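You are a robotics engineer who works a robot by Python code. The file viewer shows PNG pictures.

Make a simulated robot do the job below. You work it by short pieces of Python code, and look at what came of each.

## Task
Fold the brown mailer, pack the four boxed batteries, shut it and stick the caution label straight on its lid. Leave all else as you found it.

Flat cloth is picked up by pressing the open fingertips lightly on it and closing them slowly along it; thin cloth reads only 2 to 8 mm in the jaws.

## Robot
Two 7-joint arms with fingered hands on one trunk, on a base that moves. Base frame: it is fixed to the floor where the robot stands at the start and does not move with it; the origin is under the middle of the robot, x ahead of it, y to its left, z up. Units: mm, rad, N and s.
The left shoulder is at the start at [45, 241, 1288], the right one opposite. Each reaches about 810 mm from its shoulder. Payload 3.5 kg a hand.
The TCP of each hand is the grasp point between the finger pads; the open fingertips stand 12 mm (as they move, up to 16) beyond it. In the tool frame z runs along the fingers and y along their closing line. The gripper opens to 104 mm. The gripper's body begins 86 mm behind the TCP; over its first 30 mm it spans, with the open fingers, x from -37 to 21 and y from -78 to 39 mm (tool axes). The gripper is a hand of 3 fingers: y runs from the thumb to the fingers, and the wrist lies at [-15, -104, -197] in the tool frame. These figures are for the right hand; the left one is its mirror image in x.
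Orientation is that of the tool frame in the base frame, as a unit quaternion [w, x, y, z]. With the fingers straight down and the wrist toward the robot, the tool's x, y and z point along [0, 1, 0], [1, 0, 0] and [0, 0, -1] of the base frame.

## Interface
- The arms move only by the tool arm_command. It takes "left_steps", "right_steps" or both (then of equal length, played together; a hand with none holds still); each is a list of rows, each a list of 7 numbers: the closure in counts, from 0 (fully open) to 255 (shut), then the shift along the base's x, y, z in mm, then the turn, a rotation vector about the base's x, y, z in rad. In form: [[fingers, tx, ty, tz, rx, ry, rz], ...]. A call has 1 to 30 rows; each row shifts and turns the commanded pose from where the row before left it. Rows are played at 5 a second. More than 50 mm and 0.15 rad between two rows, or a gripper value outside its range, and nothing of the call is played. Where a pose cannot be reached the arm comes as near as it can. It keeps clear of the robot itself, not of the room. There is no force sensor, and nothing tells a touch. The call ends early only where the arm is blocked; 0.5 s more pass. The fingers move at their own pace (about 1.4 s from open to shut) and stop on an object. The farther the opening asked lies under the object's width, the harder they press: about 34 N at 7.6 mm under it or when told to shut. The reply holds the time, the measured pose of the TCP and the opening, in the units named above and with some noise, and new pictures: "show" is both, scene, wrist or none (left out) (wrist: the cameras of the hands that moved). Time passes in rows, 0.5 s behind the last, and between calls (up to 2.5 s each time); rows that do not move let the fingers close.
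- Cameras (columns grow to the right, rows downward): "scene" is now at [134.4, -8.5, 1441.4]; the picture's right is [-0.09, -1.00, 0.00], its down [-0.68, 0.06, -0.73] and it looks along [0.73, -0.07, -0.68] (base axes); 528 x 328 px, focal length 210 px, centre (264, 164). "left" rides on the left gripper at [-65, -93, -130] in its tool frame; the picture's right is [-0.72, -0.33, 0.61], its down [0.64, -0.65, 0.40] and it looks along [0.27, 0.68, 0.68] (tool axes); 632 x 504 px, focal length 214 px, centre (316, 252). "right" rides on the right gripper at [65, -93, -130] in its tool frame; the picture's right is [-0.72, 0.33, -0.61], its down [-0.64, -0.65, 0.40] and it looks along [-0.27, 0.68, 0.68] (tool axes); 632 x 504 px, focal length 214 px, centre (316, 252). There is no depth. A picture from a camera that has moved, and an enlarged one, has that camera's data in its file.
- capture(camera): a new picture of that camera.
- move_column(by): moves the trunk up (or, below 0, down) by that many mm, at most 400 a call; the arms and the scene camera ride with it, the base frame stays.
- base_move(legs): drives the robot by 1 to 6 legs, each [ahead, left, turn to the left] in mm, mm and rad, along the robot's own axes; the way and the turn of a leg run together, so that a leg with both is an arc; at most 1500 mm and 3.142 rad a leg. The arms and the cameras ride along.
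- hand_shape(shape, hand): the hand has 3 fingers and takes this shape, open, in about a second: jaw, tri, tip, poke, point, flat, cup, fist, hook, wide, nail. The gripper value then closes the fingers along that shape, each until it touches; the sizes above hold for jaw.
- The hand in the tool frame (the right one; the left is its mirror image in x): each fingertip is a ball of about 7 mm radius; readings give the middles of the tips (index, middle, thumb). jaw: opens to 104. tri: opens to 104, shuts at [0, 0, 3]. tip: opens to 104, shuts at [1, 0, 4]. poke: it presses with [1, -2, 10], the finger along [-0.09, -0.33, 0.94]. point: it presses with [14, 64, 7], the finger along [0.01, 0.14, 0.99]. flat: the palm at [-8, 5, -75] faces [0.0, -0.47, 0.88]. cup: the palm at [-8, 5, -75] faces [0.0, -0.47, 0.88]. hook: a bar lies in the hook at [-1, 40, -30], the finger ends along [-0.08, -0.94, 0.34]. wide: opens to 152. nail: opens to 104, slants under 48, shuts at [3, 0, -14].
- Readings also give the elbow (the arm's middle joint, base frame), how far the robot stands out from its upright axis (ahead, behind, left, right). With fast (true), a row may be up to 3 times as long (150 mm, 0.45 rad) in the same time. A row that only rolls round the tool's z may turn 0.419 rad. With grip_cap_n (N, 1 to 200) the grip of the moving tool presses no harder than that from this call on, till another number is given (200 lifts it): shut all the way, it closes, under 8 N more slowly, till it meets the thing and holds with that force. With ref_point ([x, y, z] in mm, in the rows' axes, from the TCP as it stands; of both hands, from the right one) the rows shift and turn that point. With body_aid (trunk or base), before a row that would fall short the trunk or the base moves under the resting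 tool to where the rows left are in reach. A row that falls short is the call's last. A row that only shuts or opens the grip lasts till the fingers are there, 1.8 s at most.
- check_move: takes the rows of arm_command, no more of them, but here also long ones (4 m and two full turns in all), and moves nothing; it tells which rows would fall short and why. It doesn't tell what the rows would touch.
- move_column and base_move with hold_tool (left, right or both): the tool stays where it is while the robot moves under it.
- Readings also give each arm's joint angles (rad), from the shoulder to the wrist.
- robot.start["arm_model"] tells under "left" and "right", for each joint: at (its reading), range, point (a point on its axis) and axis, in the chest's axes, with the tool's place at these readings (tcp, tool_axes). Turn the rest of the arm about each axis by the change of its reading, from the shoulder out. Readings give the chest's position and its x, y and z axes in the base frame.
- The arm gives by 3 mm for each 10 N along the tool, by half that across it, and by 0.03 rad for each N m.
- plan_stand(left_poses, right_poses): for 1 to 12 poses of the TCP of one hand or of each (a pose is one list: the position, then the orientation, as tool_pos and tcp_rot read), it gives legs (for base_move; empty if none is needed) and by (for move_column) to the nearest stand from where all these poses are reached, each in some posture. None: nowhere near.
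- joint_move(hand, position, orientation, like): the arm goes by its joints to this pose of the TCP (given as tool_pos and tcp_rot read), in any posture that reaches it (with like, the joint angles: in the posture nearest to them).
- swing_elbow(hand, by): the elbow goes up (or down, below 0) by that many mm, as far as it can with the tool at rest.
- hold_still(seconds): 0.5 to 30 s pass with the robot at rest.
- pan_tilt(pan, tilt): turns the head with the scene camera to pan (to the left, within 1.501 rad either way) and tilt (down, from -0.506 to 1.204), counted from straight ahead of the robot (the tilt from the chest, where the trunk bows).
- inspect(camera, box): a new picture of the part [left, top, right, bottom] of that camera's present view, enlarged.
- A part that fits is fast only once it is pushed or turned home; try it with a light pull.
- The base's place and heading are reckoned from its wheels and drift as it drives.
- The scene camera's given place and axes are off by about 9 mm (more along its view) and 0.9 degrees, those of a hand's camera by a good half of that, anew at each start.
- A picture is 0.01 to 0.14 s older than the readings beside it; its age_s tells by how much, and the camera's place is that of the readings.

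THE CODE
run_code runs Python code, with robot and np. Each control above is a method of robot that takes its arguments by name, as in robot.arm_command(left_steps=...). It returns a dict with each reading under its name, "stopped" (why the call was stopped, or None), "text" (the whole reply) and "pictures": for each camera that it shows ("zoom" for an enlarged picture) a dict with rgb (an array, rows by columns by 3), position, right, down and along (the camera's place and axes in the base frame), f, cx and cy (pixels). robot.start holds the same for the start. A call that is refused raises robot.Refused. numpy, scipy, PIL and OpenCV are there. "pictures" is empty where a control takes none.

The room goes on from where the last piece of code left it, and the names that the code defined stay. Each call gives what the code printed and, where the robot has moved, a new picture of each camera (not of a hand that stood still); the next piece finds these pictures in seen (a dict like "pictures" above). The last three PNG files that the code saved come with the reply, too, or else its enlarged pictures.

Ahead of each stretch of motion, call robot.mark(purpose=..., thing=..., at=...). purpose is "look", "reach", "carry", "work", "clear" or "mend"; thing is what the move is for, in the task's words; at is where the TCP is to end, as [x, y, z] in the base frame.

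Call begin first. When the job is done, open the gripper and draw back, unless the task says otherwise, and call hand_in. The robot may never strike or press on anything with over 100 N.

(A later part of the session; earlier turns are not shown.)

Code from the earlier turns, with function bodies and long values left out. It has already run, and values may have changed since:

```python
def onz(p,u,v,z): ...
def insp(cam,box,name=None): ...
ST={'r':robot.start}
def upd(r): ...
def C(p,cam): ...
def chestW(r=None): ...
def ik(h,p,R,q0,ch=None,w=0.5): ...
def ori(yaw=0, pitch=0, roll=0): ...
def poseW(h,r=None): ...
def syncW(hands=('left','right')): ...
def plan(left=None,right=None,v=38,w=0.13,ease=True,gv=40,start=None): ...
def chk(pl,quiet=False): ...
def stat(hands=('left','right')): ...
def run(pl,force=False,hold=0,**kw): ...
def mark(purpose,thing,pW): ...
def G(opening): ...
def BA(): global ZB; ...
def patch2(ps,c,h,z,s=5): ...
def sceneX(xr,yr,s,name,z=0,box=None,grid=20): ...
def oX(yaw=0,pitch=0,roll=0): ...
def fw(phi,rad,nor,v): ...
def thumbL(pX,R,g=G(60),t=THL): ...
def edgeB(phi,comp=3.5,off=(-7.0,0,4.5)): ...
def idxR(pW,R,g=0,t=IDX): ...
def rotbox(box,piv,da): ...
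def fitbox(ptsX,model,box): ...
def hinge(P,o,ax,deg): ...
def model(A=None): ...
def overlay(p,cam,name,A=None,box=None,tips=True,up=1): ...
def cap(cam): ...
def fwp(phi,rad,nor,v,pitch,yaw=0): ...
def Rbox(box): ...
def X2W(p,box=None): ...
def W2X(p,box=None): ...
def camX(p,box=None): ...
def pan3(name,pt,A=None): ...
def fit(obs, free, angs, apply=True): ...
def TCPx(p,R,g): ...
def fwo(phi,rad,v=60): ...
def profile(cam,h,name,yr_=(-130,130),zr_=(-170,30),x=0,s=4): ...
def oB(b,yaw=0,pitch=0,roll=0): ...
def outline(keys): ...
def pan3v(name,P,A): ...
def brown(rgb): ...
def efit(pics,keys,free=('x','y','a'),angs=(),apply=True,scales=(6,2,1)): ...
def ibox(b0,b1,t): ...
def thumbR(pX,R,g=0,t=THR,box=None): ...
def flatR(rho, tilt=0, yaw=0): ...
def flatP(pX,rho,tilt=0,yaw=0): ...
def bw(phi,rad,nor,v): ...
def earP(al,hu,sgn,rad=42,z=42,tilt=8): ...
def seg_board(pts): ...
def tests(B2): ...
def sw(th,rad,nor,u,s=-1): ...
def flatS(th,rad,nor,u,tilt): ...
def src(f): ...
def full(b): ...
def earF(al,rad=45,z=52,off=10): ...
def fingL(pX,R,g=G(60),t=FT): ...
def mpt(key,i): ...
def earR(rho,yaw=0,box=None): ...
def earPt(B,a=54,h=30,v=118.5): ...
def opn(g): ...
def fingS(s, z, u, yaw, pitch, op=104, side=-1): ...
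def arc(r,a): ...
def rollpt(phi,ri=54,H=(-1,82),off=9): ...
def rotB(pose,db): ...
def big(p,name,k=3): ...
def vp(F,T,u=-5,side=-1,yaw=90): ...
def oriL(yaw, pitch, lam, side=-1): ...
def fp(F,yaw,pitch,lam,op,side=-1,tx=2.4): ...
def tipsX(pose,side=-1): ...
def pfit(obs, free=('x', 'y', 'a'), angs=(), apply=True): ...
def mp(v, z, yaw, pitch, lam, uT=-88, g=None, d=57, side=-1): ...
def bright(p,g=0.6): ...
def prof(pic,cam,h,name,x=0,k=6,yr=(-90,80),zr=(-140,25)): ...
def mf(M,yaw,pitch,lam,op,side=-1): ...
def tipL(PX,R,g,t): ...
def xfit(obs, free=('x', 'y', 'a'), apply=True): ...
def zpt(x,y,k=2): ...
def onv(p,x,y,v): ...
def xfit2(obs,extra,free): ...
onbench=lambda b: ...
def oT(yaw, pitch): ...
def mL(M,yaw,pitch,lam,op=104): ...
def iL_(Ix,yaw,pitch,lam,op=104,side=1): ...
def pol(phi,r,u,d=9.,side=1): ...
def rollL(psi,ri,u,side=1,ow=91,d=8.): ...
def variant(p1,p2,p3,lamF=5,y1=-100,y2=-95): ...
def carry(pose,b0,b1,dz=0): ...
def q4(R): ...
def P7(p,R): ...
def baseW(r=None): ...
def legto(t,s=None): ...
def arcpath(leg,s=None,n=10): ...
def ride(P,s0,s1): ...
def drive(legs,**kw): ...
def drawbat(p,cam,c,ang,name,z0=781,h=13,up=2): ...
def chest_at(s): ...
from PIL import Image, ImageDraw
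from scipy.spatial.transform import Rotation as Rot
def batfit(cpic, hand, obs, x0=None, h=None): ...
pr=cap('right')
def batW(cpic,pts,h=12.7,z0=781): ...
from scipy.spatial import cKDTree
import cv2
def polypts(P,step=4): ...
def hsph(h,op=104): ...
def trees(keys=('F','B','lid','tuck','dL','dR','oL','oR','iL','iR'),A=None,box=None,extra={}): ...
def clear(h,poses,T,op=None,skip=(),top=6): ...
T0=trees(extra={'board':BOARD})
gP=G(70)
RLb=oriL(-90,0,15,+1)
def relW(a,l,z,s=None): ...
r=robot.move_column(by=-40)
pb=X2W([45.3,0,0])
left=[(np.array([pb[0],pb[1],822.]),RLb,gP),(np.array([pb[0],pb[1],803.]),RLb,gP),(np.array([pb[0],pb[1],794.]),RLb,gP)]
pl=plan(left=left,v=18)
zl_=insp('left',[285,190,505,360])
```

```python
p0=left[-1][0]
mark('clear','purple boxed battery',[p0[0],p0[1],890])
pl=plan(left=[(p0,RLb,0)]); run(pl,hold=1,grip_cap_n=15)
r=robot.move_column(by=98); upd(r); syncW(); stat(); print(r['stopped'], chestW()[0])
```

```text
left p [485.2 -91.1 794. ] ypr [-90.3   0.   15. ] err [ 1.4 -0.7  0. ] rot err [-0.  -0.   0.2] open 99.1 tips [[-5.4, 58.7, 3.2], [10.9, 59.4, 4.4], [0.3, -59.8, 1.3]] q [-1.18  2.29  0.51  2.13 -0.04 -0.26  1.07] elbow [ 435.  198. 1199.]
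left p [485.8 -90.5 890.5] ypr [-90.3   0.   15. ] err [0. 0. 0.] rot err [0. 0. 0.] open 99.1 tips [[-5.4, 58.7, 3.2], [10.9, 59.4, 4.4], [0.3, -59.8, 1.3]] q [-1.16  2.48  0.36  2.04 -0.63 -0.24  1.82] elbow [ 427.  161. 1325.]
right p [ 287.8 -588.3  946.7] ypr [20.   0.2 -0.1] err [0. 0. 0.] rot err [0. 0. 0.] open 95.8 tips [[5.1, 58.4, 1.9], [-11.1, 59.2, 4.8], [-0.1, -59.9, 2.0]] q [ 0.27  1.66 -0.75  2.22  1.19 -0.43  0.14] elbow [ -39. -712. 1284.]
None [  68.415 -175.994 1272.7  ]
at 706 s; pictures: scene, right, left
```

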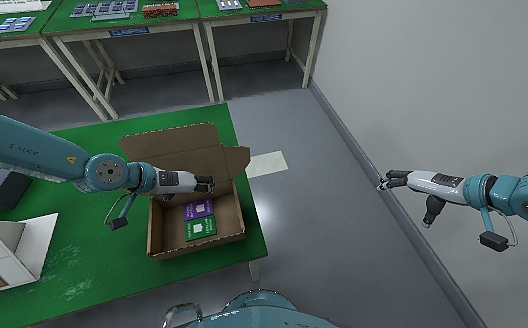

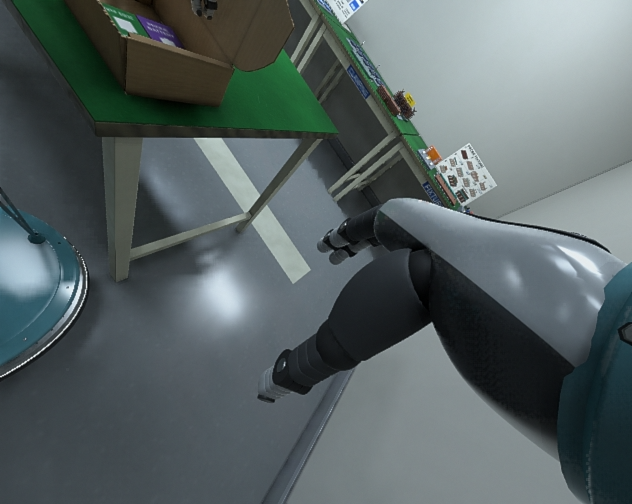

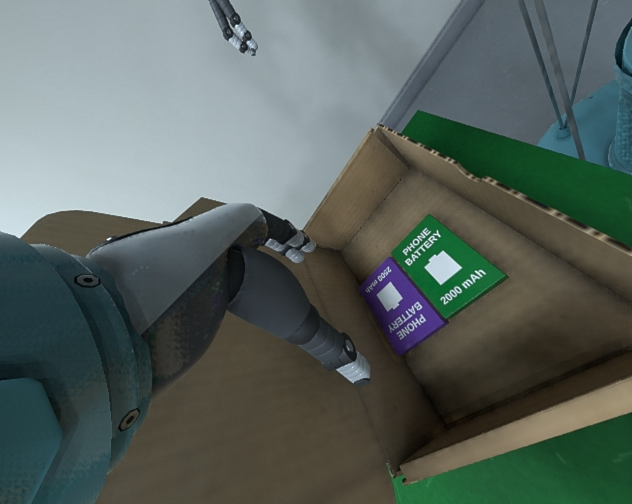

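```python
cpr=C(pr,'right')
for x,y in [(728,215),(742,238),(735,195),(765,152),(672,328),(722,248),(850,320)]:
    print((x,y),onz(cpr,*zpt(x,y),781).round(0))
im=Image.fromarray(np.asarray(pr['rgb']).astype(np.uint8)).crop((320,60,500,210)).resize((1080,900),Image.BICUBIC); im.save('a.png')
Image.open('pics/000_scene.png').resize((1056,656),Image.BICUBIC).save('b.png')
```

```text
(728, 215) [363. 926. 781.]
(742, 238) [416. 898. 781.]
(735, 195) [ 345. 1097.  781.]
(765, 152) [ 318. 1939.  781.]
(672, 328) [400. 354. 781.]
(722, 248) [393. 738. 781.]
(850, 320) [ 837. 1299.  781.]
at 706 s; pictures: a.png, b.png
```

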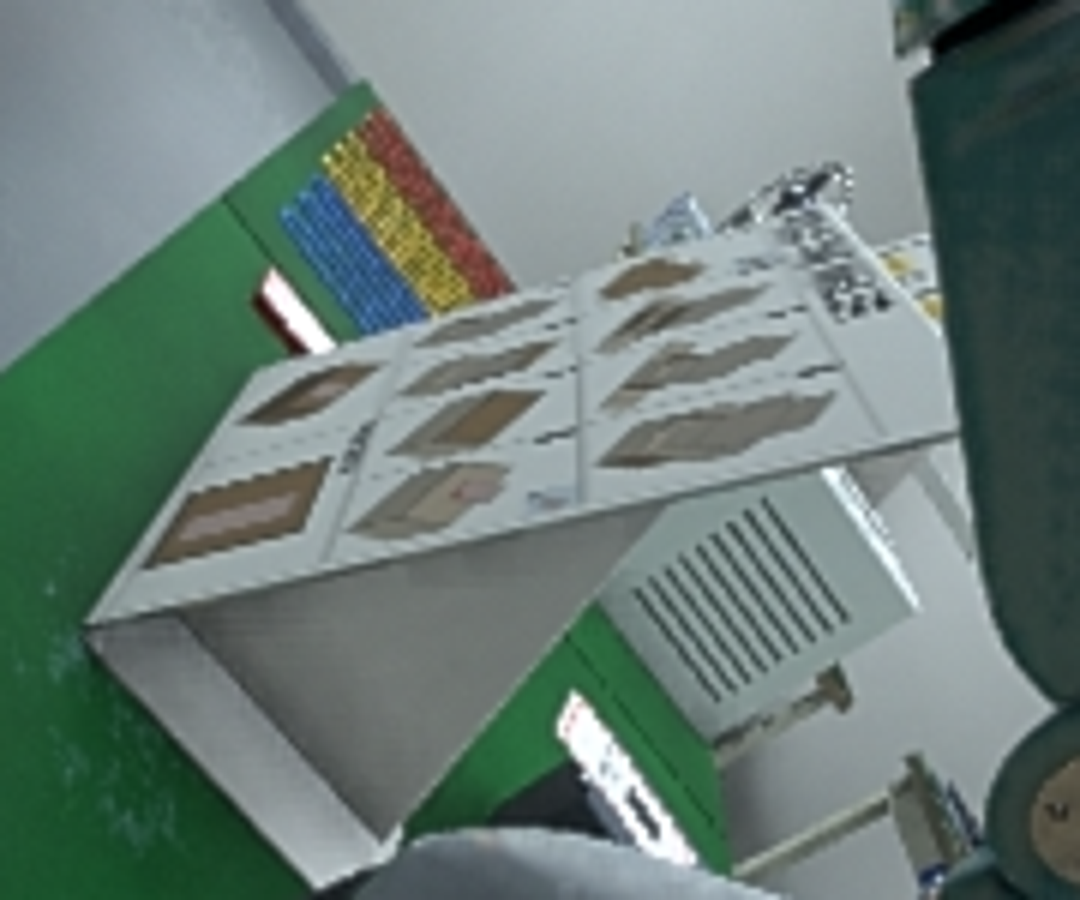

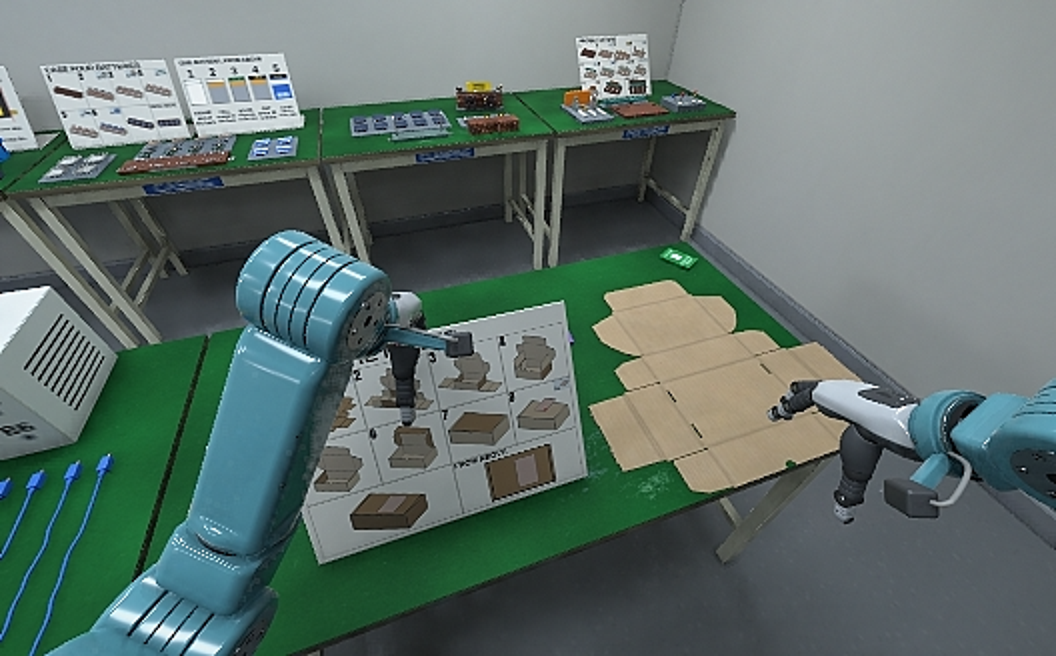

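```python
pLd=relW(290,340,885); print(pLd)
RLd=ori(-30,0,0)
left=[(np.array([455,-30,903.]),oriL(-70,0,10,1),0),(pLd,RLd,0)]
pl=plan(left=left)
print(len(pl['left']),clear('left',pl['left'],T0))
chk(pl)
q=np.array(ST['r']['left_joint angles'])
for p,R,g in pl['left']:
    q,e,P=ik('left',p,R,q); print(q.round(2),round(e,1),P[3].round(0))
q2,e,P=ik('left',pLd,RLd,np.array([0.87,1.0,-1.0,2.3,0.3,-1,0.7])); print(q2.round(2),e,P[3].round(0))
```

```text
[410.887  82.32  885.   ]
10 [(16.7, 8, ('tipI', 'oL')), (17.8, 8, ('tipI', 'iL')), (21.3, 0, ('tipM', 'lid')), (21.6, 7, ('tipM', 'iL')), (22.1, 8, ('tipM', 'oL')), (27.4, 0, ('f1', 'lid'))]
check: every row is in reach
left fingertips at the last pose, as now bent (base frame): [[601.0, -424.0, 884.0], [607.0, -408.0, 883.0], [490.0, -382.0, 886.0]]
[-1.13  2.48  0.32  2.08 -0.58 -0.29  1.83] 0.0 [ 427.  160. 1331.]
[-1.08  2.45  0.25  2.15 -0.51 -0.37  1.84] 0.0 [ 421.  170. 1340.]
[-1.04  2.4   0.18  2.22 -0.47 -0.43  1.86] 0.0 [ 412.  187. 1345.]
[-1.01  2.34  0.13  2.26 -0.44 -0.48  1.87] 0.0 [ 402.  204. 1344.]
[-1.    2.28  0.09  2.3  -0.41 -0.54  1.9 ] 0.0 [ 393.  219. 1340.]
[-0.98  2.22  0.04  2.32 -0.39 -0.58  1.92] 0.0 [ 381.  237. 1336.]
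[-0.95  2.14 -0.01  2.34 -0.39 -0.61  1.94] 0.0 [ 366.  256. 1330.]
[-0.9   2.06 -0.09  2.35 -0.39 -0.63  1.97] 0.0 [ 349.  274. 1325.]
[-0.83  1.99 -0.2   2.36 -0.4  -0.65  2.02] 0.0 [ 331.  290. 1321.]
[-0.79  1.96 -0.26  2.35 -0.42 -0.65  2.05] 0.0 [ 322.  296. 1319.]
[ 0.58  1.63 -1.42  2.35  0.03 -0.57  1.35] 0.004884859958235818 [ 239.  341. 1265.]
at 709 s; pictures: scene
```

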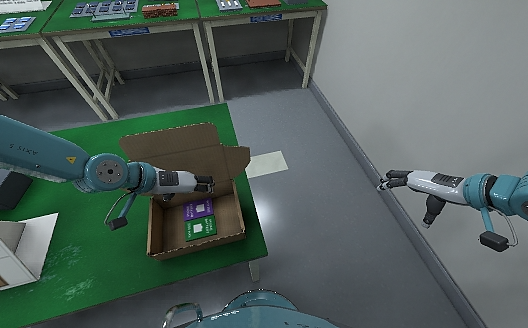

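```python
pLd=relW(285,335,895)
left=[(np.array([455,-30,905.]),oriL(-70,0,10,1),0),(pLd,RLd,0)]
pl=plan(left=left)
def simdrive(targets,poses,T,s=None,n=12,op=None):
    s0=baseW() if s is None else s; s=s0; legs=[]; S=[]
    for t in targets:
        lg=legto(t,s); legs.append(lg); S+=list(arcpath(lg,s,n)); s=t
    for h,(p,R) in poses.items():
        L=[(ride(p,s0,x),Rot.from_euler('z',x[2]-s0[2])*R,0) for x in S]
        print(h,clear(h,L,T,op=op,top=4), 'end',L[-1][0].round(0))
    print('base u max',max(x[0] for x in S), 'leg dist',min(np.hypot(x[0]-330,x[1]+213) for x in S))
    return legs
legs=simdrive([(-25,20,0),(-10,840,0)],{'left':(pLd,RLd),'right':poseW('right')},T0)
print(legs)
```

```text
left [(26.8, 0, ('tipI', 'oL')), (28.7, 0, ('tipI', 'iL')), (34.6, 0, ('tipM', 'oL')), (37.5, 0, ('tipM', 'iL'))] end [ 275. 1175.  895.]
right [(59.0, 25, ('tipM', 'board')), (66.0, 25, ('f1', 'board')), (68.3, 25, ('tipI', 'board')), (75.4, 14, ('tipI', 'oR'))] end [336. 500. 947.]
base u max 42.466400825682456 leg dist 290.6436685319954
[[-92.14033188975868, 180.62344220962856, 0.263], [15.0, 820.0, 0.0]]
at 709 s; pictures: none, as the robot has not moved
```

```python
mark('clear','mailer',pLd)
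run(pl,grip_cap_n=15)
mark('reach','orange and red boxed batteries',[400,895,850])
r=drive(legs); syncW(); stat(); print(baseW())
```

```text
left p [401.7  77.9 896.9] ypr [-30.4   0.2  -0.1] err [-3.  -0.9  1.9] rot err [-0.2 -0.1 -0.4] open 99.1 tips [[-5.4, 58.7, 3.2], [10.9, 59.4, 4.4], [0.3, -59.8, 1.3]] q [-0.71  1.98 -0.34  2.4  -0.43 -0.66  2.06] elbow [ 319.  292. 1331.]
base [-11. 855.] 0.6
left p [ 271.1 1191.9  897.4] ypr [-14.6   0.2  -0.2] err [ 0.9 -1.3  2.4] rot err [-0.2 -0.1 -0.3] open 99.1 tips [[-5.4, 58.7, 3.2], [10.9, 59.4, 4.4], [0.3, -59.8, 1.3]] q [-0.71  1.98 -0.33  2.4  -0.42 -0.66  2.06] elbow [ 132. 1382. 1333.]
right p [339.6 518.8 947.4] ypr [35.7  0.3 -0.1] err [ 2.1 -0.5  0.7] rot err [ 0.1 -0.1  0. ] open 95.8 tips [[5.1, 58.4, 1.9], [-11.1, 59.2, 4.8], [-0.1, -59.9, 2.0]] q [ 0.27  1.66 -0.75  2.22  1.19 -0.43  0.14] elbow [  55.  317. 1285.]
left p [ 271.1 1191.9  897.4] ypr [-14.6   0.2  -0.2] err [0. 0. 0.] rot err [0. 0. 0.] open 99.1 tips [[-5.4, 58.7, 3.2], [10.9, 59.4, 4.4], [0.3, -59.8, 1.3]] q [-0.71  1.98 -0.33  2.4  -0.42 -0.66  2.06] elbow [ 132. 1382. 1333.]
right p [339.6 518.8 947.4] ypr [35.7  0.3 -0.1] err [0. 0. 0.] rot err [0. 0. 0.] open 95.8 tips [[5.1, 58.4, 1.9], [-11.1, 59.2, 4.8], [-0.1, -59.9, 2.0]] q [ 0.27  1.66 -0.75  2.22  1.19 -0.43  0.14] elbow [  55.  317. 1285.]
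(np.float64(-11.373557406825684), np.float64(855.3970435954952), 0.010000000000000009)
at 719 s; pictures: scene, right, left
```

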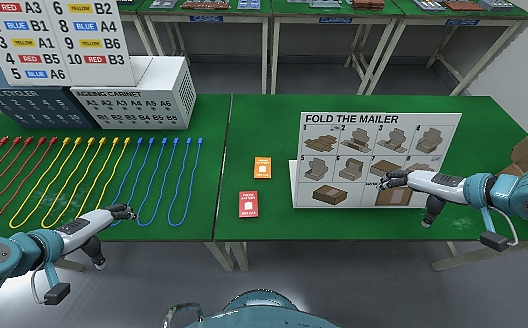

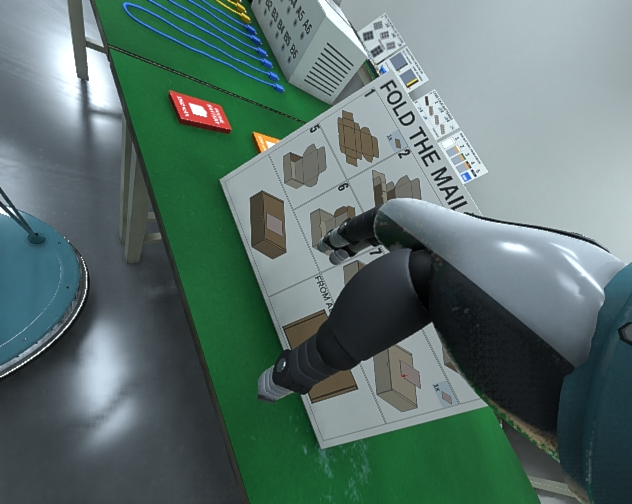

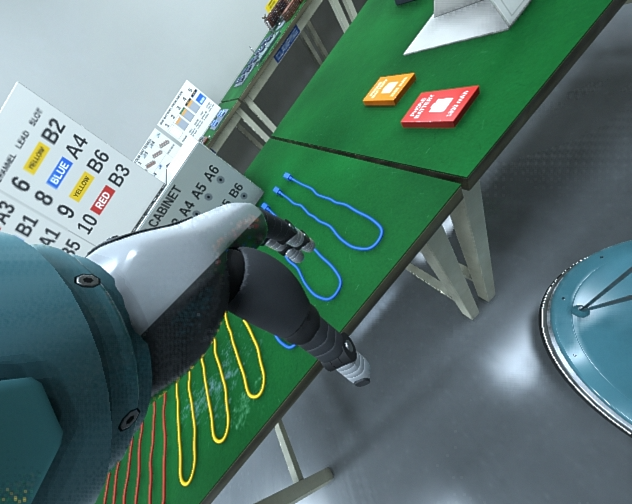

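```python
zs=insp('scene',[215,145,335,225]); big(zs,'z1.png',2)
zbd=insp('scene',[285,100,475,220]); big(zbd,'z2.png',2)
zr8=insp('right',[270,320,470,470]); big(zr8,'z3.png',2)
```

```text
at 723 s; pictures: z1.png, z2.png, z3.png
```

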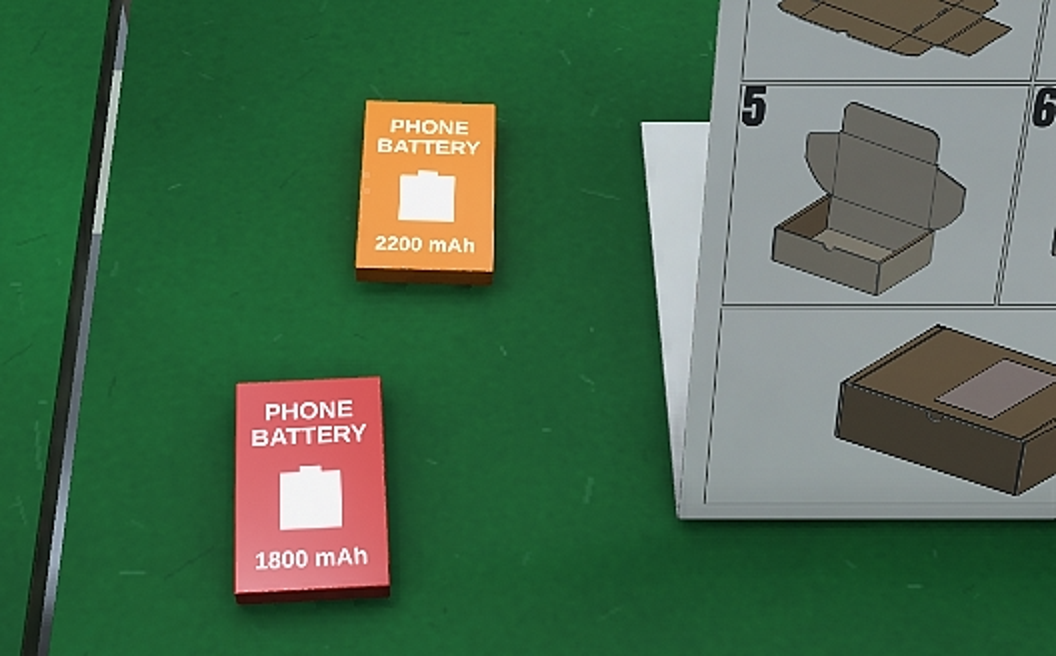

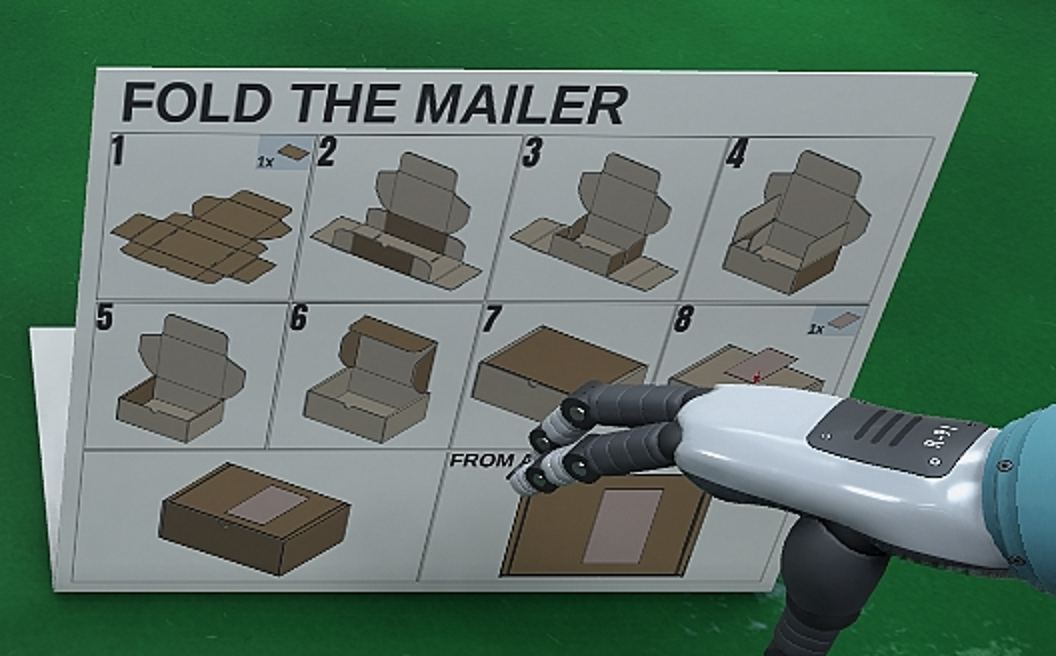

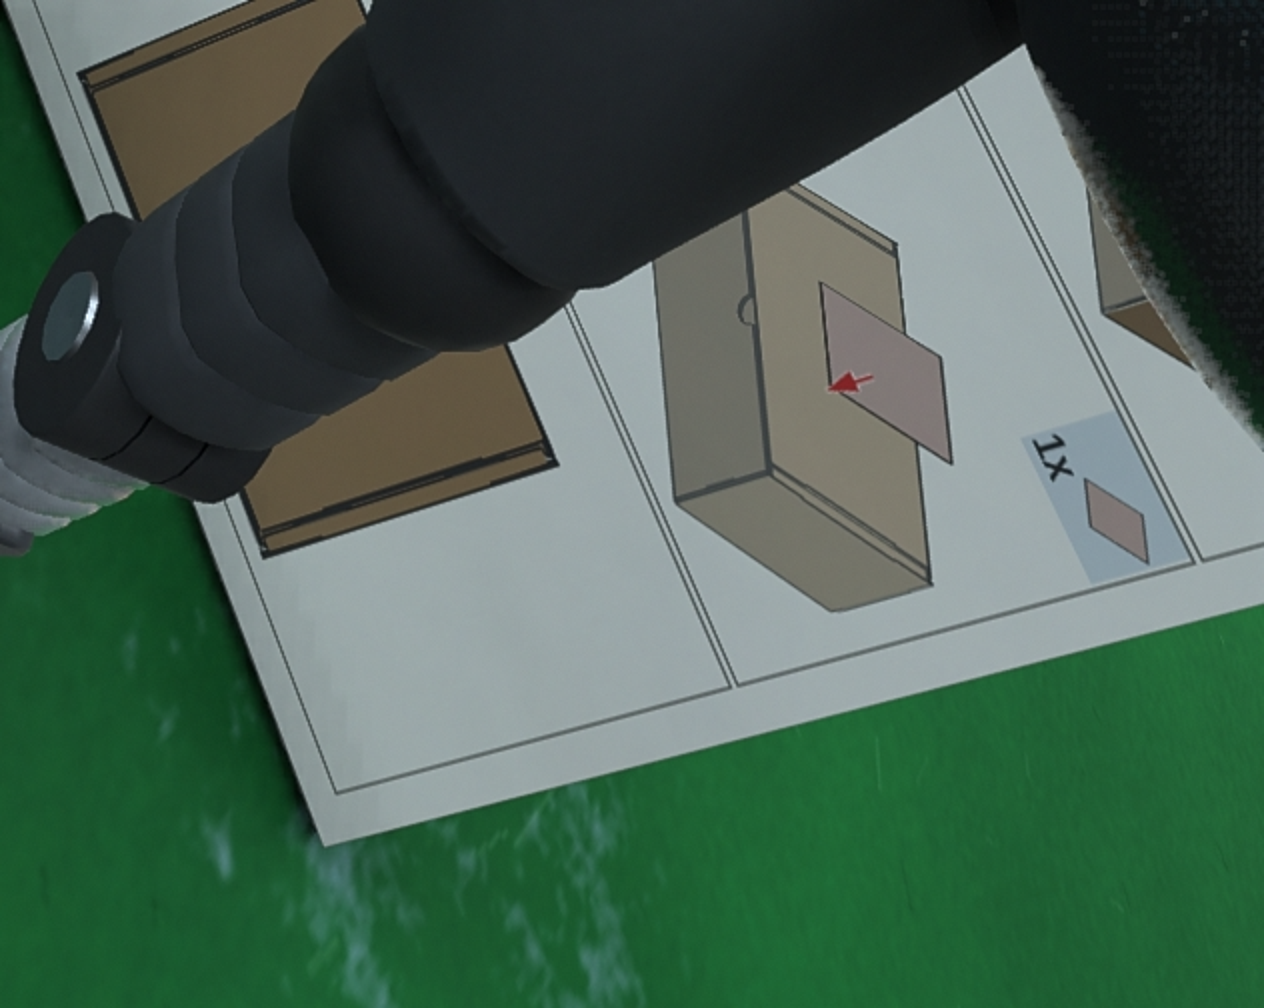

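```python
cs=C(zs,'scene'); cbd=C(zbd,'scene')
print('orange',batW(cs,[(366,100),(496,104),(494,271),(356,267)]))
print('red',batW(cs,[(236,382),(381,376),(389,585),(235,593)]))
print('foot',onz(cs,*zpt(641,122),784).round(1),onz(cs,*zpt(678,518),783).round(1),'bench left edge',onz(cs,*zpt(125,10),781).round(1),onz(cs,*zpt(50,650),781).round(1))
for z in (1040,1050,1060): print(onz(cbd,*zpt(97,67),z).round(1),onz(cbd,*zpt(979,73),z).round(1))
print(onz(cbd,*zpt(54,591),783).round(1),onz(cbd,*zpt(765,591),783).round(1))
```

```text
orange (array([551.9, 856.5, 793.7]), np.float64(87.9), np.float64(58.3), np.float64(-1.2), np.float64(-1.3))
red (array([411.5, 901.1, 793.7]), np.float64(88.1), np.float64(57.9), np.float64(3.6), np.float64(3.5))
foot [593.1 760.  784. ] [401.9 757.5 783. ] bench left edge [ 658.1 1001.7  781. ] [347.9 995.7 781. ]
[ 561.5  757.3 1040. ] [ 565.6  325.5 1040. ]
[ 549.9  760.  1050. ] [ 554.   339.8 1050. ]
[ 538.4  762.7 1060. ] [ 542.3  354.  1060. ]
[402.2 757.5 783. ] [406.5 336.  783. ]
at 723 s; pictures: none, as the robot has not moved
```

```python
BOARD1=[[402,336,781],[402,760,781],[550,762,1052],[554,338,1052]]
T1={'board':cKDTree(polypts(BOARD1,5)),'foot':cKDTree(polypts([[402,336,784],[402,760,784],[594,760,784],[594,336,784]],6))}
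RRr=oriL(4.0,0,15,-1); print(RRr.as_matrix().round(2).T)
pRed=np.array([410.5,903,792.5])
right=[(np.array([345,790,895.]),oriL(15,0,10,-1),0),(pRed+[-2,2,42],RRr,0)]
pl=plan(right=right)
print(len(pl['right']),clear('right',pl['right'],T1))
if chk(pl) and chk(plan(right=right+[(pRed,RRr,0)]),quiet=True):
    mark('reach','red boxed battery',pRed)
    run(pl,grip_cap_n=15)
```

```text
[[-0.06  0.96 -0.26]
 [ 1.    0.06 -0.  ]
 [ 0.02 -0.26 -0.97]]
13 [(51.0, 7, ('tipM', 'board')), (56.7, 6, ('tipI', 'board')), (60.3, 6, ('f1', 'board')), (77.3, 7, ('f2', 'board')), (93.1, 6, ('knuckle', 'board')), (107.2, 7, ('tipM', 'foot'))]
check: every row is in reach
right fingertips at the last pose, as now bent (base frame): [[419.0, 424.0, 832.0], [423.0, 408.0, 835.0], [306.0, 385.0, 834.0]]
right p [408.2 905.  835.5] ypr [  3.7   0.  -15.2] err [-0.3  0.   1. ] rot err [-0.2 -0.   0.2] open 95.8 tips [[5.1, 58.4, 1.9], [-11.1, 59.2, 4.8], [-0.1, -59.9, 2.0]] q [ 0.65 -0.09 -1.25  1.4  -0.18 -1.63  1.06] elbow [ 205.  674. 1024.]
at 731 s; pictures: scene, right
```

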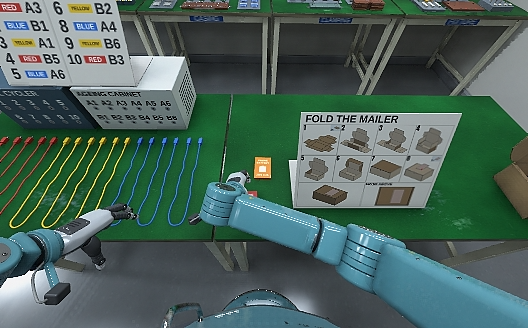

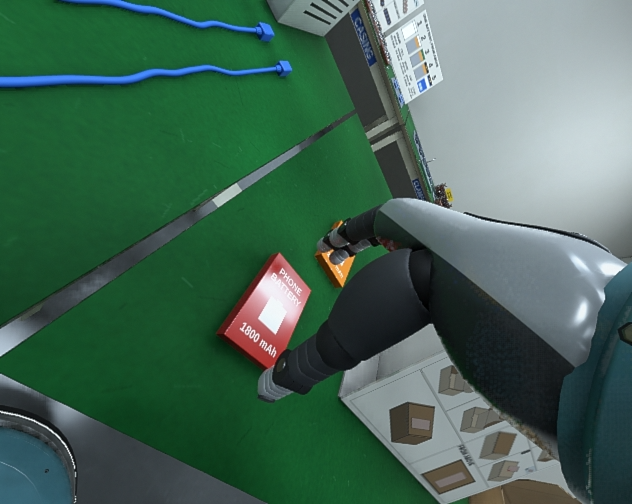

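```python
zr_=insp('right',[205,245,325,380]); big(zr_,'r.png',2)
zfa=insp('scene',[350,174,438,214]); big(zfa,'z2.png',2)
```

```text
at 734 s; pictures: r.png, z2.png
```

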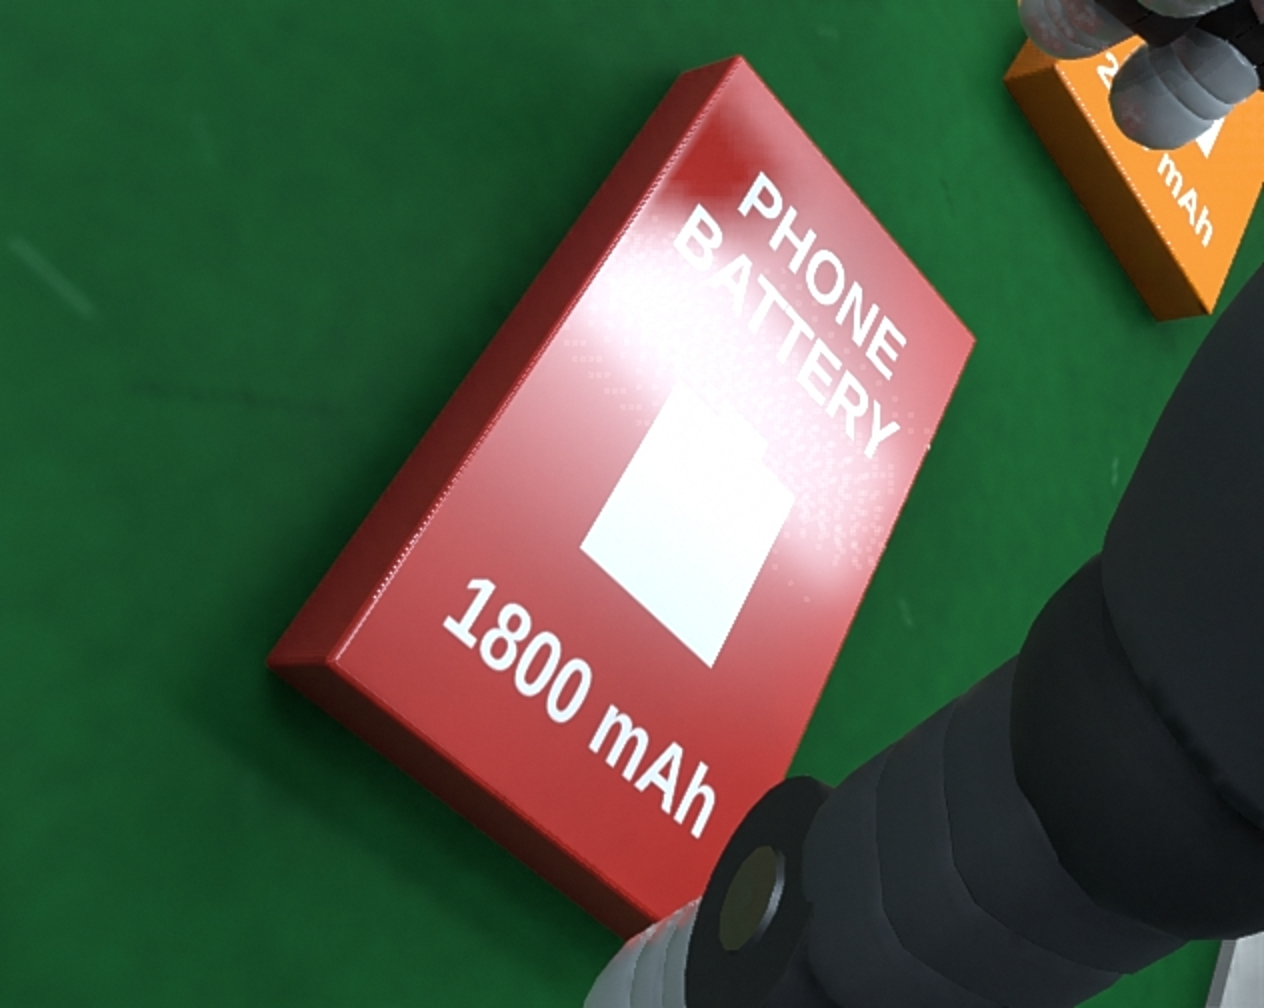

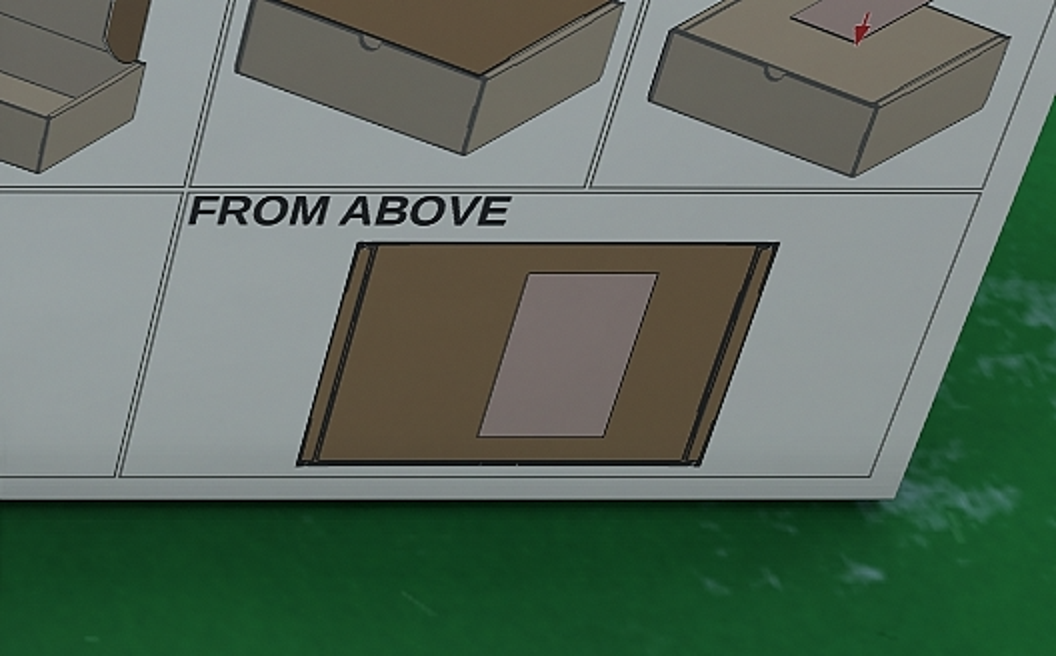

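```python
crr=C(zr_,'right')
for h in (12.7,15):
    P=np.array([onz(crr,*zpt(x,y),781+h) for x,y in [(741,56),(976,339),(333,662)]])
    c=(P[1]+P[2])/2; d=P[0]-P[2]; w=P[0]-P[1]
    print(h,c.round(1),np.linalg.norm(d).round(1),np.linalg.norm(w).round(1),np.degrees(np.arctan2(d[1],d[0])).round(1),(np.degrees(np.arctan2(w[1],w[0]))-90).round(1))
H=cv2.getPerspectiveTransform(np.float32([(357,242),(779,242),(699,466),(297,466)]),np.float32([(0,1),(1,1),(1,0),(0,0)]))
print(cv2.perspectiveTransform(np.float32([[(529,273),(658,273),(604,437),(477,437)]]),H))
```

```text
12.7 [413.  897.9 793.7] 86.6 56.8 3.7 3.5
15 [411.5 899.3 796. ] 85.2 55.9 3.7 3.5
[[[0.43  0.867]
  [0.738 0.867]
  [0.74  0.135]
  [0.426 0.135]]]
at 734 s; pictures: none, as the robot has not moved
```

```python
pRed=np.array([410.5,902,792.0])
pl=plan(right=[(pRed+[0,0,12],RRr,0),(pRed,RRr,0),(pRed,RRr,gP)],v=25)
print(len(pl['right']))
run(pl,hold=2,grip_cap_n=15)
```

```text
5
right p [410.6 903.3 792.5] ypr [  3.7  -0.1 -15.1] err [0.1 1.3 0.5] rot err [-0.1  0.   0.2] open 85.9 tips [[7.1, 50.8, 5.7], [-10.7, 49.6, 3.1], [-0.2, -47.8, 3.4]] q [ 0.7  -0.09 -1.39  1.26 -0.09 -1.52  1.2 ] elbow [ 215.  670. 1033.]
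at 739 s; pictures: scene, right
```

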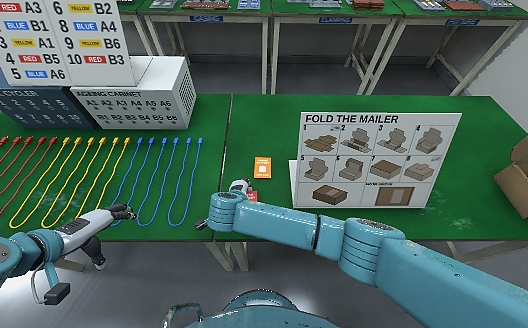

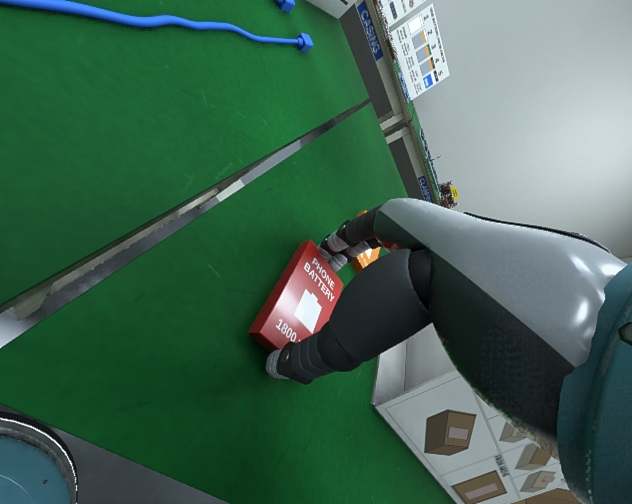

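```python
def hh(pl,opL=104,opR=104):
    best=(1e9,)
    for i,((p,R,g),(p2,R2,g2)) in enumerate(zip(pl['left'],pl['right'])):
        for n,c,r in hsph('left',opL):
            for n2,c2,r2 in hsph('right',opR):
                d=np.linalg.norm(p+R.apply(c)-p2-R2.apply(c2))-r-r2
                if d<best[0]: best=(round(float(d),1),i,n,n2)
    return best
RLo=oriL(-0.7,0,-8,+1); print(RLo.as_matrix().round(2).T)
pOr=np.array([551.,856.,793.5])
left=[(np.array([330,1120,895.]),oriL(-12,0,-2,1),0),(np.array([470,930,870.]),oriL(-3,0,-8,1),0),(pOr+[-2,0,42],RLo,0)]
right=[(pRed+[-3,0,40],RRr,gP),(np.array([360,790,890.]),oriL(40,0,15,-1),gP),(np.array([345,660,900.]),oriL(80,0,15,-1),gP)]
pl=plan(left=left,right=right)
print(len(pl['right']),clear('right',pl['right'],T1,op=87),clear('left',pl['left']+[(pOr,RLo,0)],T1),hh(pl))
chk(pl); chk(plan(left=left+[(pOr,RLo,0)]))
```

```text
[[ 0.02  0.99 -0.14]
 [ 1.   -0.02  0.  ]
 [-0.   -0.14 -0.99]]
16 [(58.6, 10, ('tipM', 'board')), (71.9, 10, ('f1', 'board')), (71.9, 11, ('tipI', 'board')), (86.5, 10, ('f2', 'board')), (99.8, 10, ('knuckle', 'board')), (105.1, 11, ('tipM', 'foot'))] [(31.9, 16, ('cam', 'board')), (78.3, 16, ('camarm', 'board')), (82.6, 16, ('tipI', 'foot')), (84.9, 15, ('body', 'board')), (89.0, 16, ('f1', 'foot')), (89.3, 15, ('t3', 'board'))] (30.0, 9, 'cam', 'knuckle')
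check: every row is in reach
left fingertips at the last pose, as now bent (base frame): [[569.0, 392.0, 833.0], [566.0, 409.0, 830.0], [452.0, 375.0, 835.0]]
right fingertips at the last pose, as now bent (base frame): [[349.0, 199.0, 895.0], [366.0, 200.0, 900.0], [359.0, 102.0, 898.0]]
check: left hand would fall short: row 8, 9, 10, 11, 12, 13, 14 (row 8: the arm would meet the other arm; short by 36.0 mm and 0.017 rad; another posture of the arm reaches the last pose; with body_aid the robot looks for a place from which the rows are in reach)
left fingertips at the last pose, as now bent (base frame): [[571.0, 393.0, 791.0], [568.0, 409.0, 788.0], [454.0, 375.0, 793.0]]
at 739 s; pictures: scene
```

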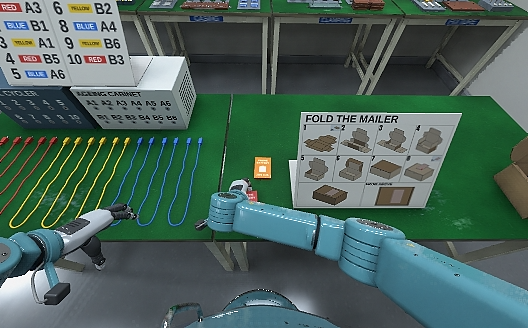

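```python
pc,Rc=poseW('left')
pl2={'left':[(pc,Rc,0)]*3+pl['left'],'right':pl['right']+[pl['right'][-1]]*3}
print(hh(pl2))
if chk(pl2):
    mark('reach','orange boxed battery (right hand lifts the red one)',pOr)
    run(pl2,grip_cap_n=15)
    zl_=insp('left',[300,230,430,370]); big(zl_,'l.png',2)
```

```text
(85.7, 12, 'cam', 'knuckle')
check: every row is in reach
left fingertips at the last pose, as now bent (base frame): [[569.0, 392.0, 833.0], [566.0, 409.0, 830.0], [452.0, 375.0, 835.0]]
right fingertips at the last pose, as now bent (base frame): [[349.0, 199.0, 895.0], [366.0, 200.0, 900.0], [359.0, 102.0, 898.0]]
left p [548.  857.8 835. ] ypr [-1.3 -0.1 -8.1] err [-1.   1.8 -0.5] rot err [-0.1  0.1 -0.1] open 99.1 tips [[-5.4, 58.7, 3.2], [10.9, 59.4, 4.4], [0.3, -59.8, 1.3]] q [ 0.9   0.12 -1.18  1.17  0.3  -1.01  1.1 ] elbow [ 260. 1110. 1072.]
right p [345.8 661.1 901. ] ypr [ 79.5   0.  -14.8] err [0.8 1.1 1. ] rot err [ 0.1  0.2 -0. ] open 85.0 tips [[6.3, 48.3, 3.7], [-10.4, 48.5, 4.2], [-0.2, -47.8, 3.4]] q [ 1.14  1.21 -1.68  2.21  0.98 -0.53 -0.32] elbow [ 154.  344. 1205.]
at 745 s; pictures: scene, right, left, l.png
```

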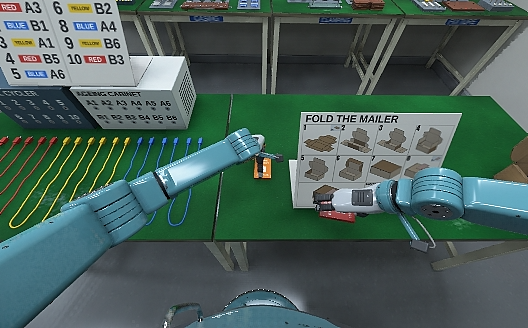

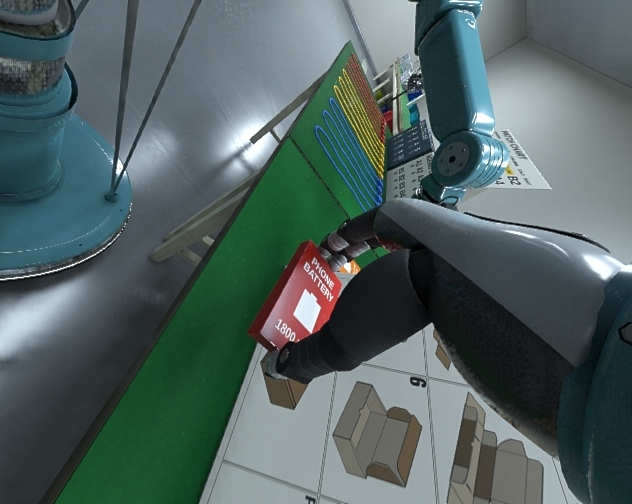

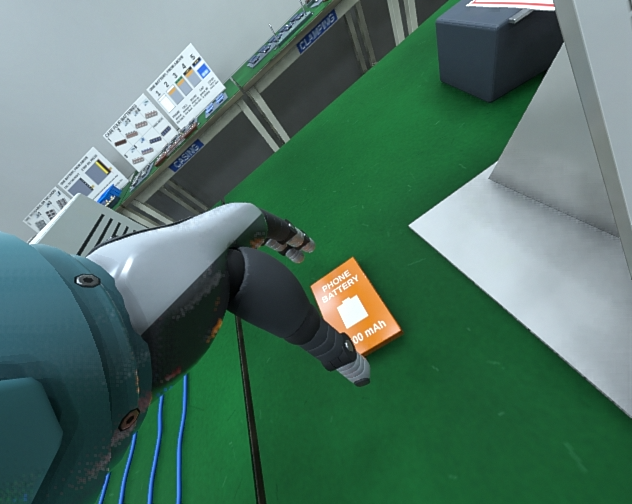

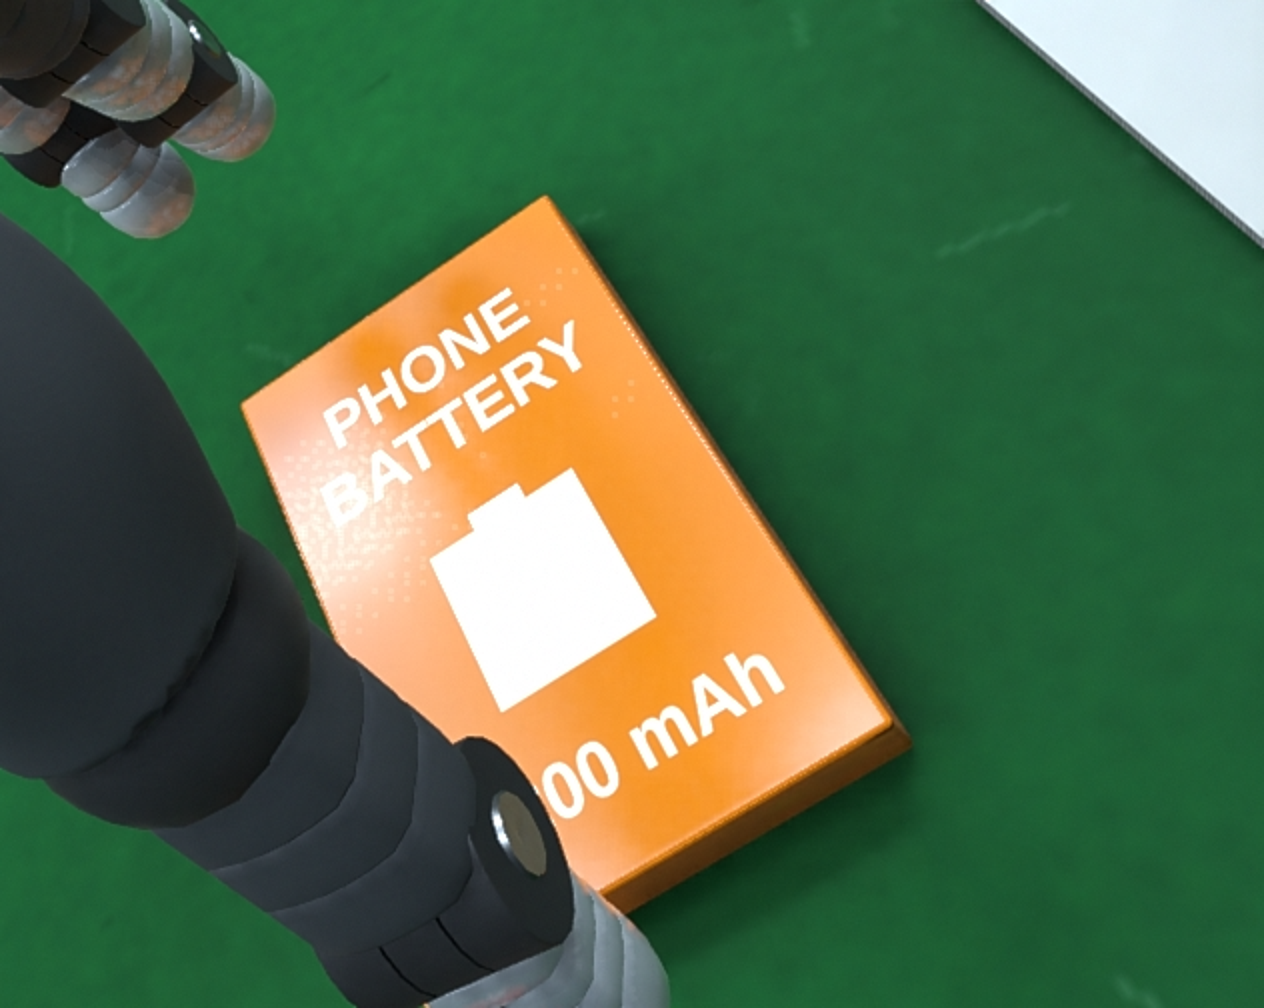

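```python
cl_=C(zl_,'left')
for h in (12.7,15):
    P=np.array([onz(cl_,*zpt(x,y),781+h) for x,y in [(546,195),(242,405),(892,721)]])
    c=(P[1]+P[2])/2; d=P[0]-P[2]; w=P[1]-P[0]
    print(h,c.round(1),np.linalg.norm(d).round(1),np.linalg.norm(w).round(1),np.degrees(np.arctan2(d[1],d[0])).round(1),(np.degrees(np.arctan2(w[1],w[0]))-90).round(1))
zd1=insp('left',[425,0,575,110]); cd1=C(zd1,'left'); big(bright(zd1,0.75),'z1.png',2)
```

```text
12.7 [549.9 857.6 793.7] 87.0 57.4 -1.5 -1.3
15 [548.8 857.2 796. ] 85.9 56.7 -1.5 -1.3
at 745 s; pictures: z1.png
```

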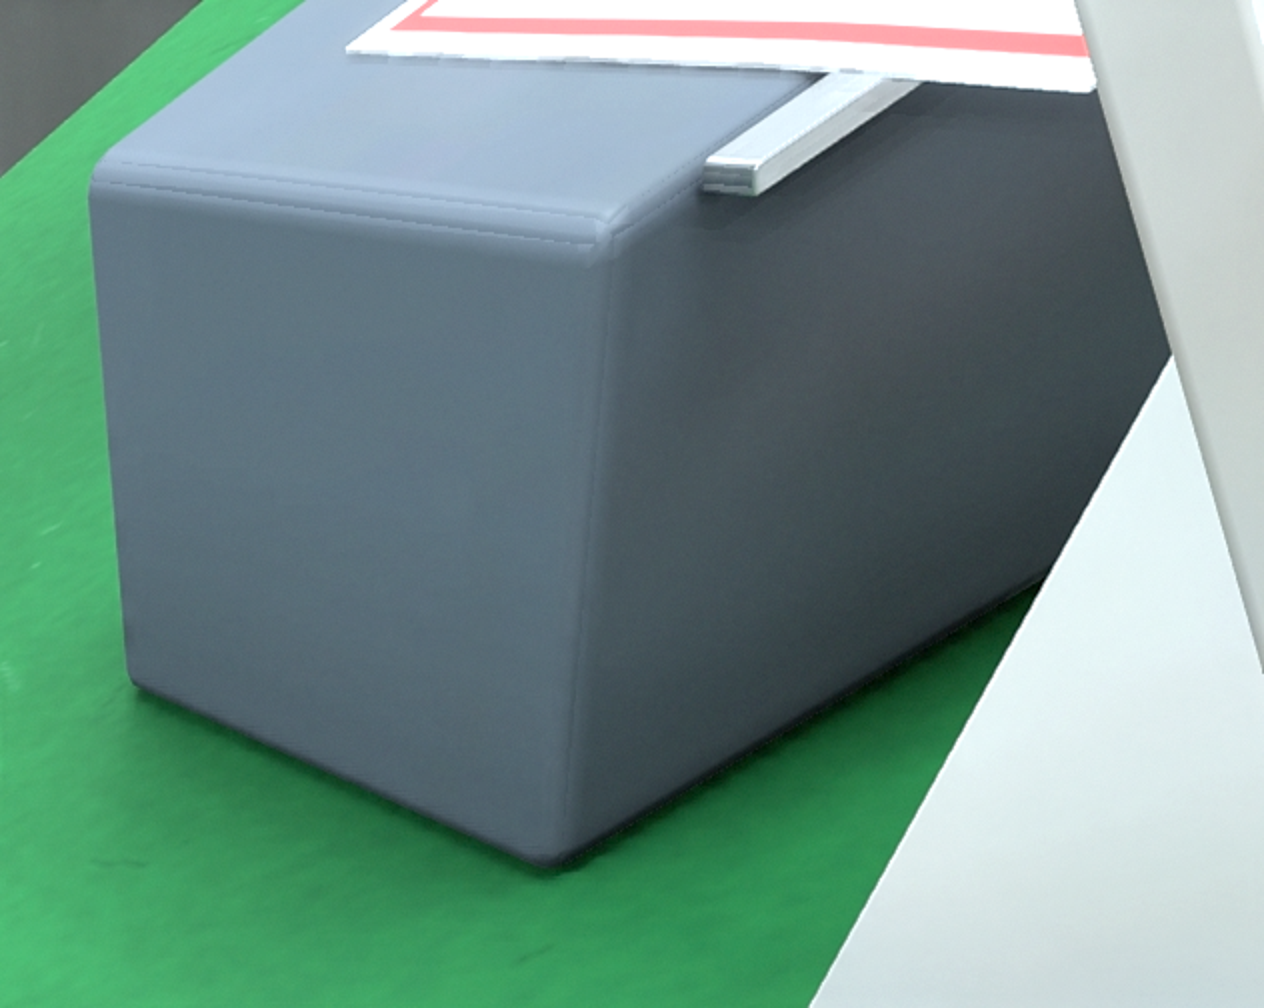

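```python
pOr=np.array([550.5,856.,793.8])
pl=plan(left=[(pOr+[0,0,12],RLo,0),(pOr,RLo,0),(pOr,RLo,gP)],v=25)
if chk(pl,quiet=True):
    run(pl,hold=2,grip_cap_n=15)
    zd2=insp('left',[440,0,620,130]); cd2=C(zd2,'left'); big(bright(zd2,0.75),'z1.png',2)
```

```text
left p [550.4 858.3 794.4] ypr [-1.3 -0.  -8.1] err [-0.1  2.3  0.6] rot err [-0.1  0.  -0.1] open 85.3 tips [[-5.8, 46.4, 4.8], [10.8, 46.7, 4.1], [0.1, -51.2, 2.2]] q [ 0.86  0.06 -1.19  0.99  0.26 -0.87  1.1 ] elbow [ 254. 1092. 1064.]
at 747 s; pictures: scene, left, z1.png
```

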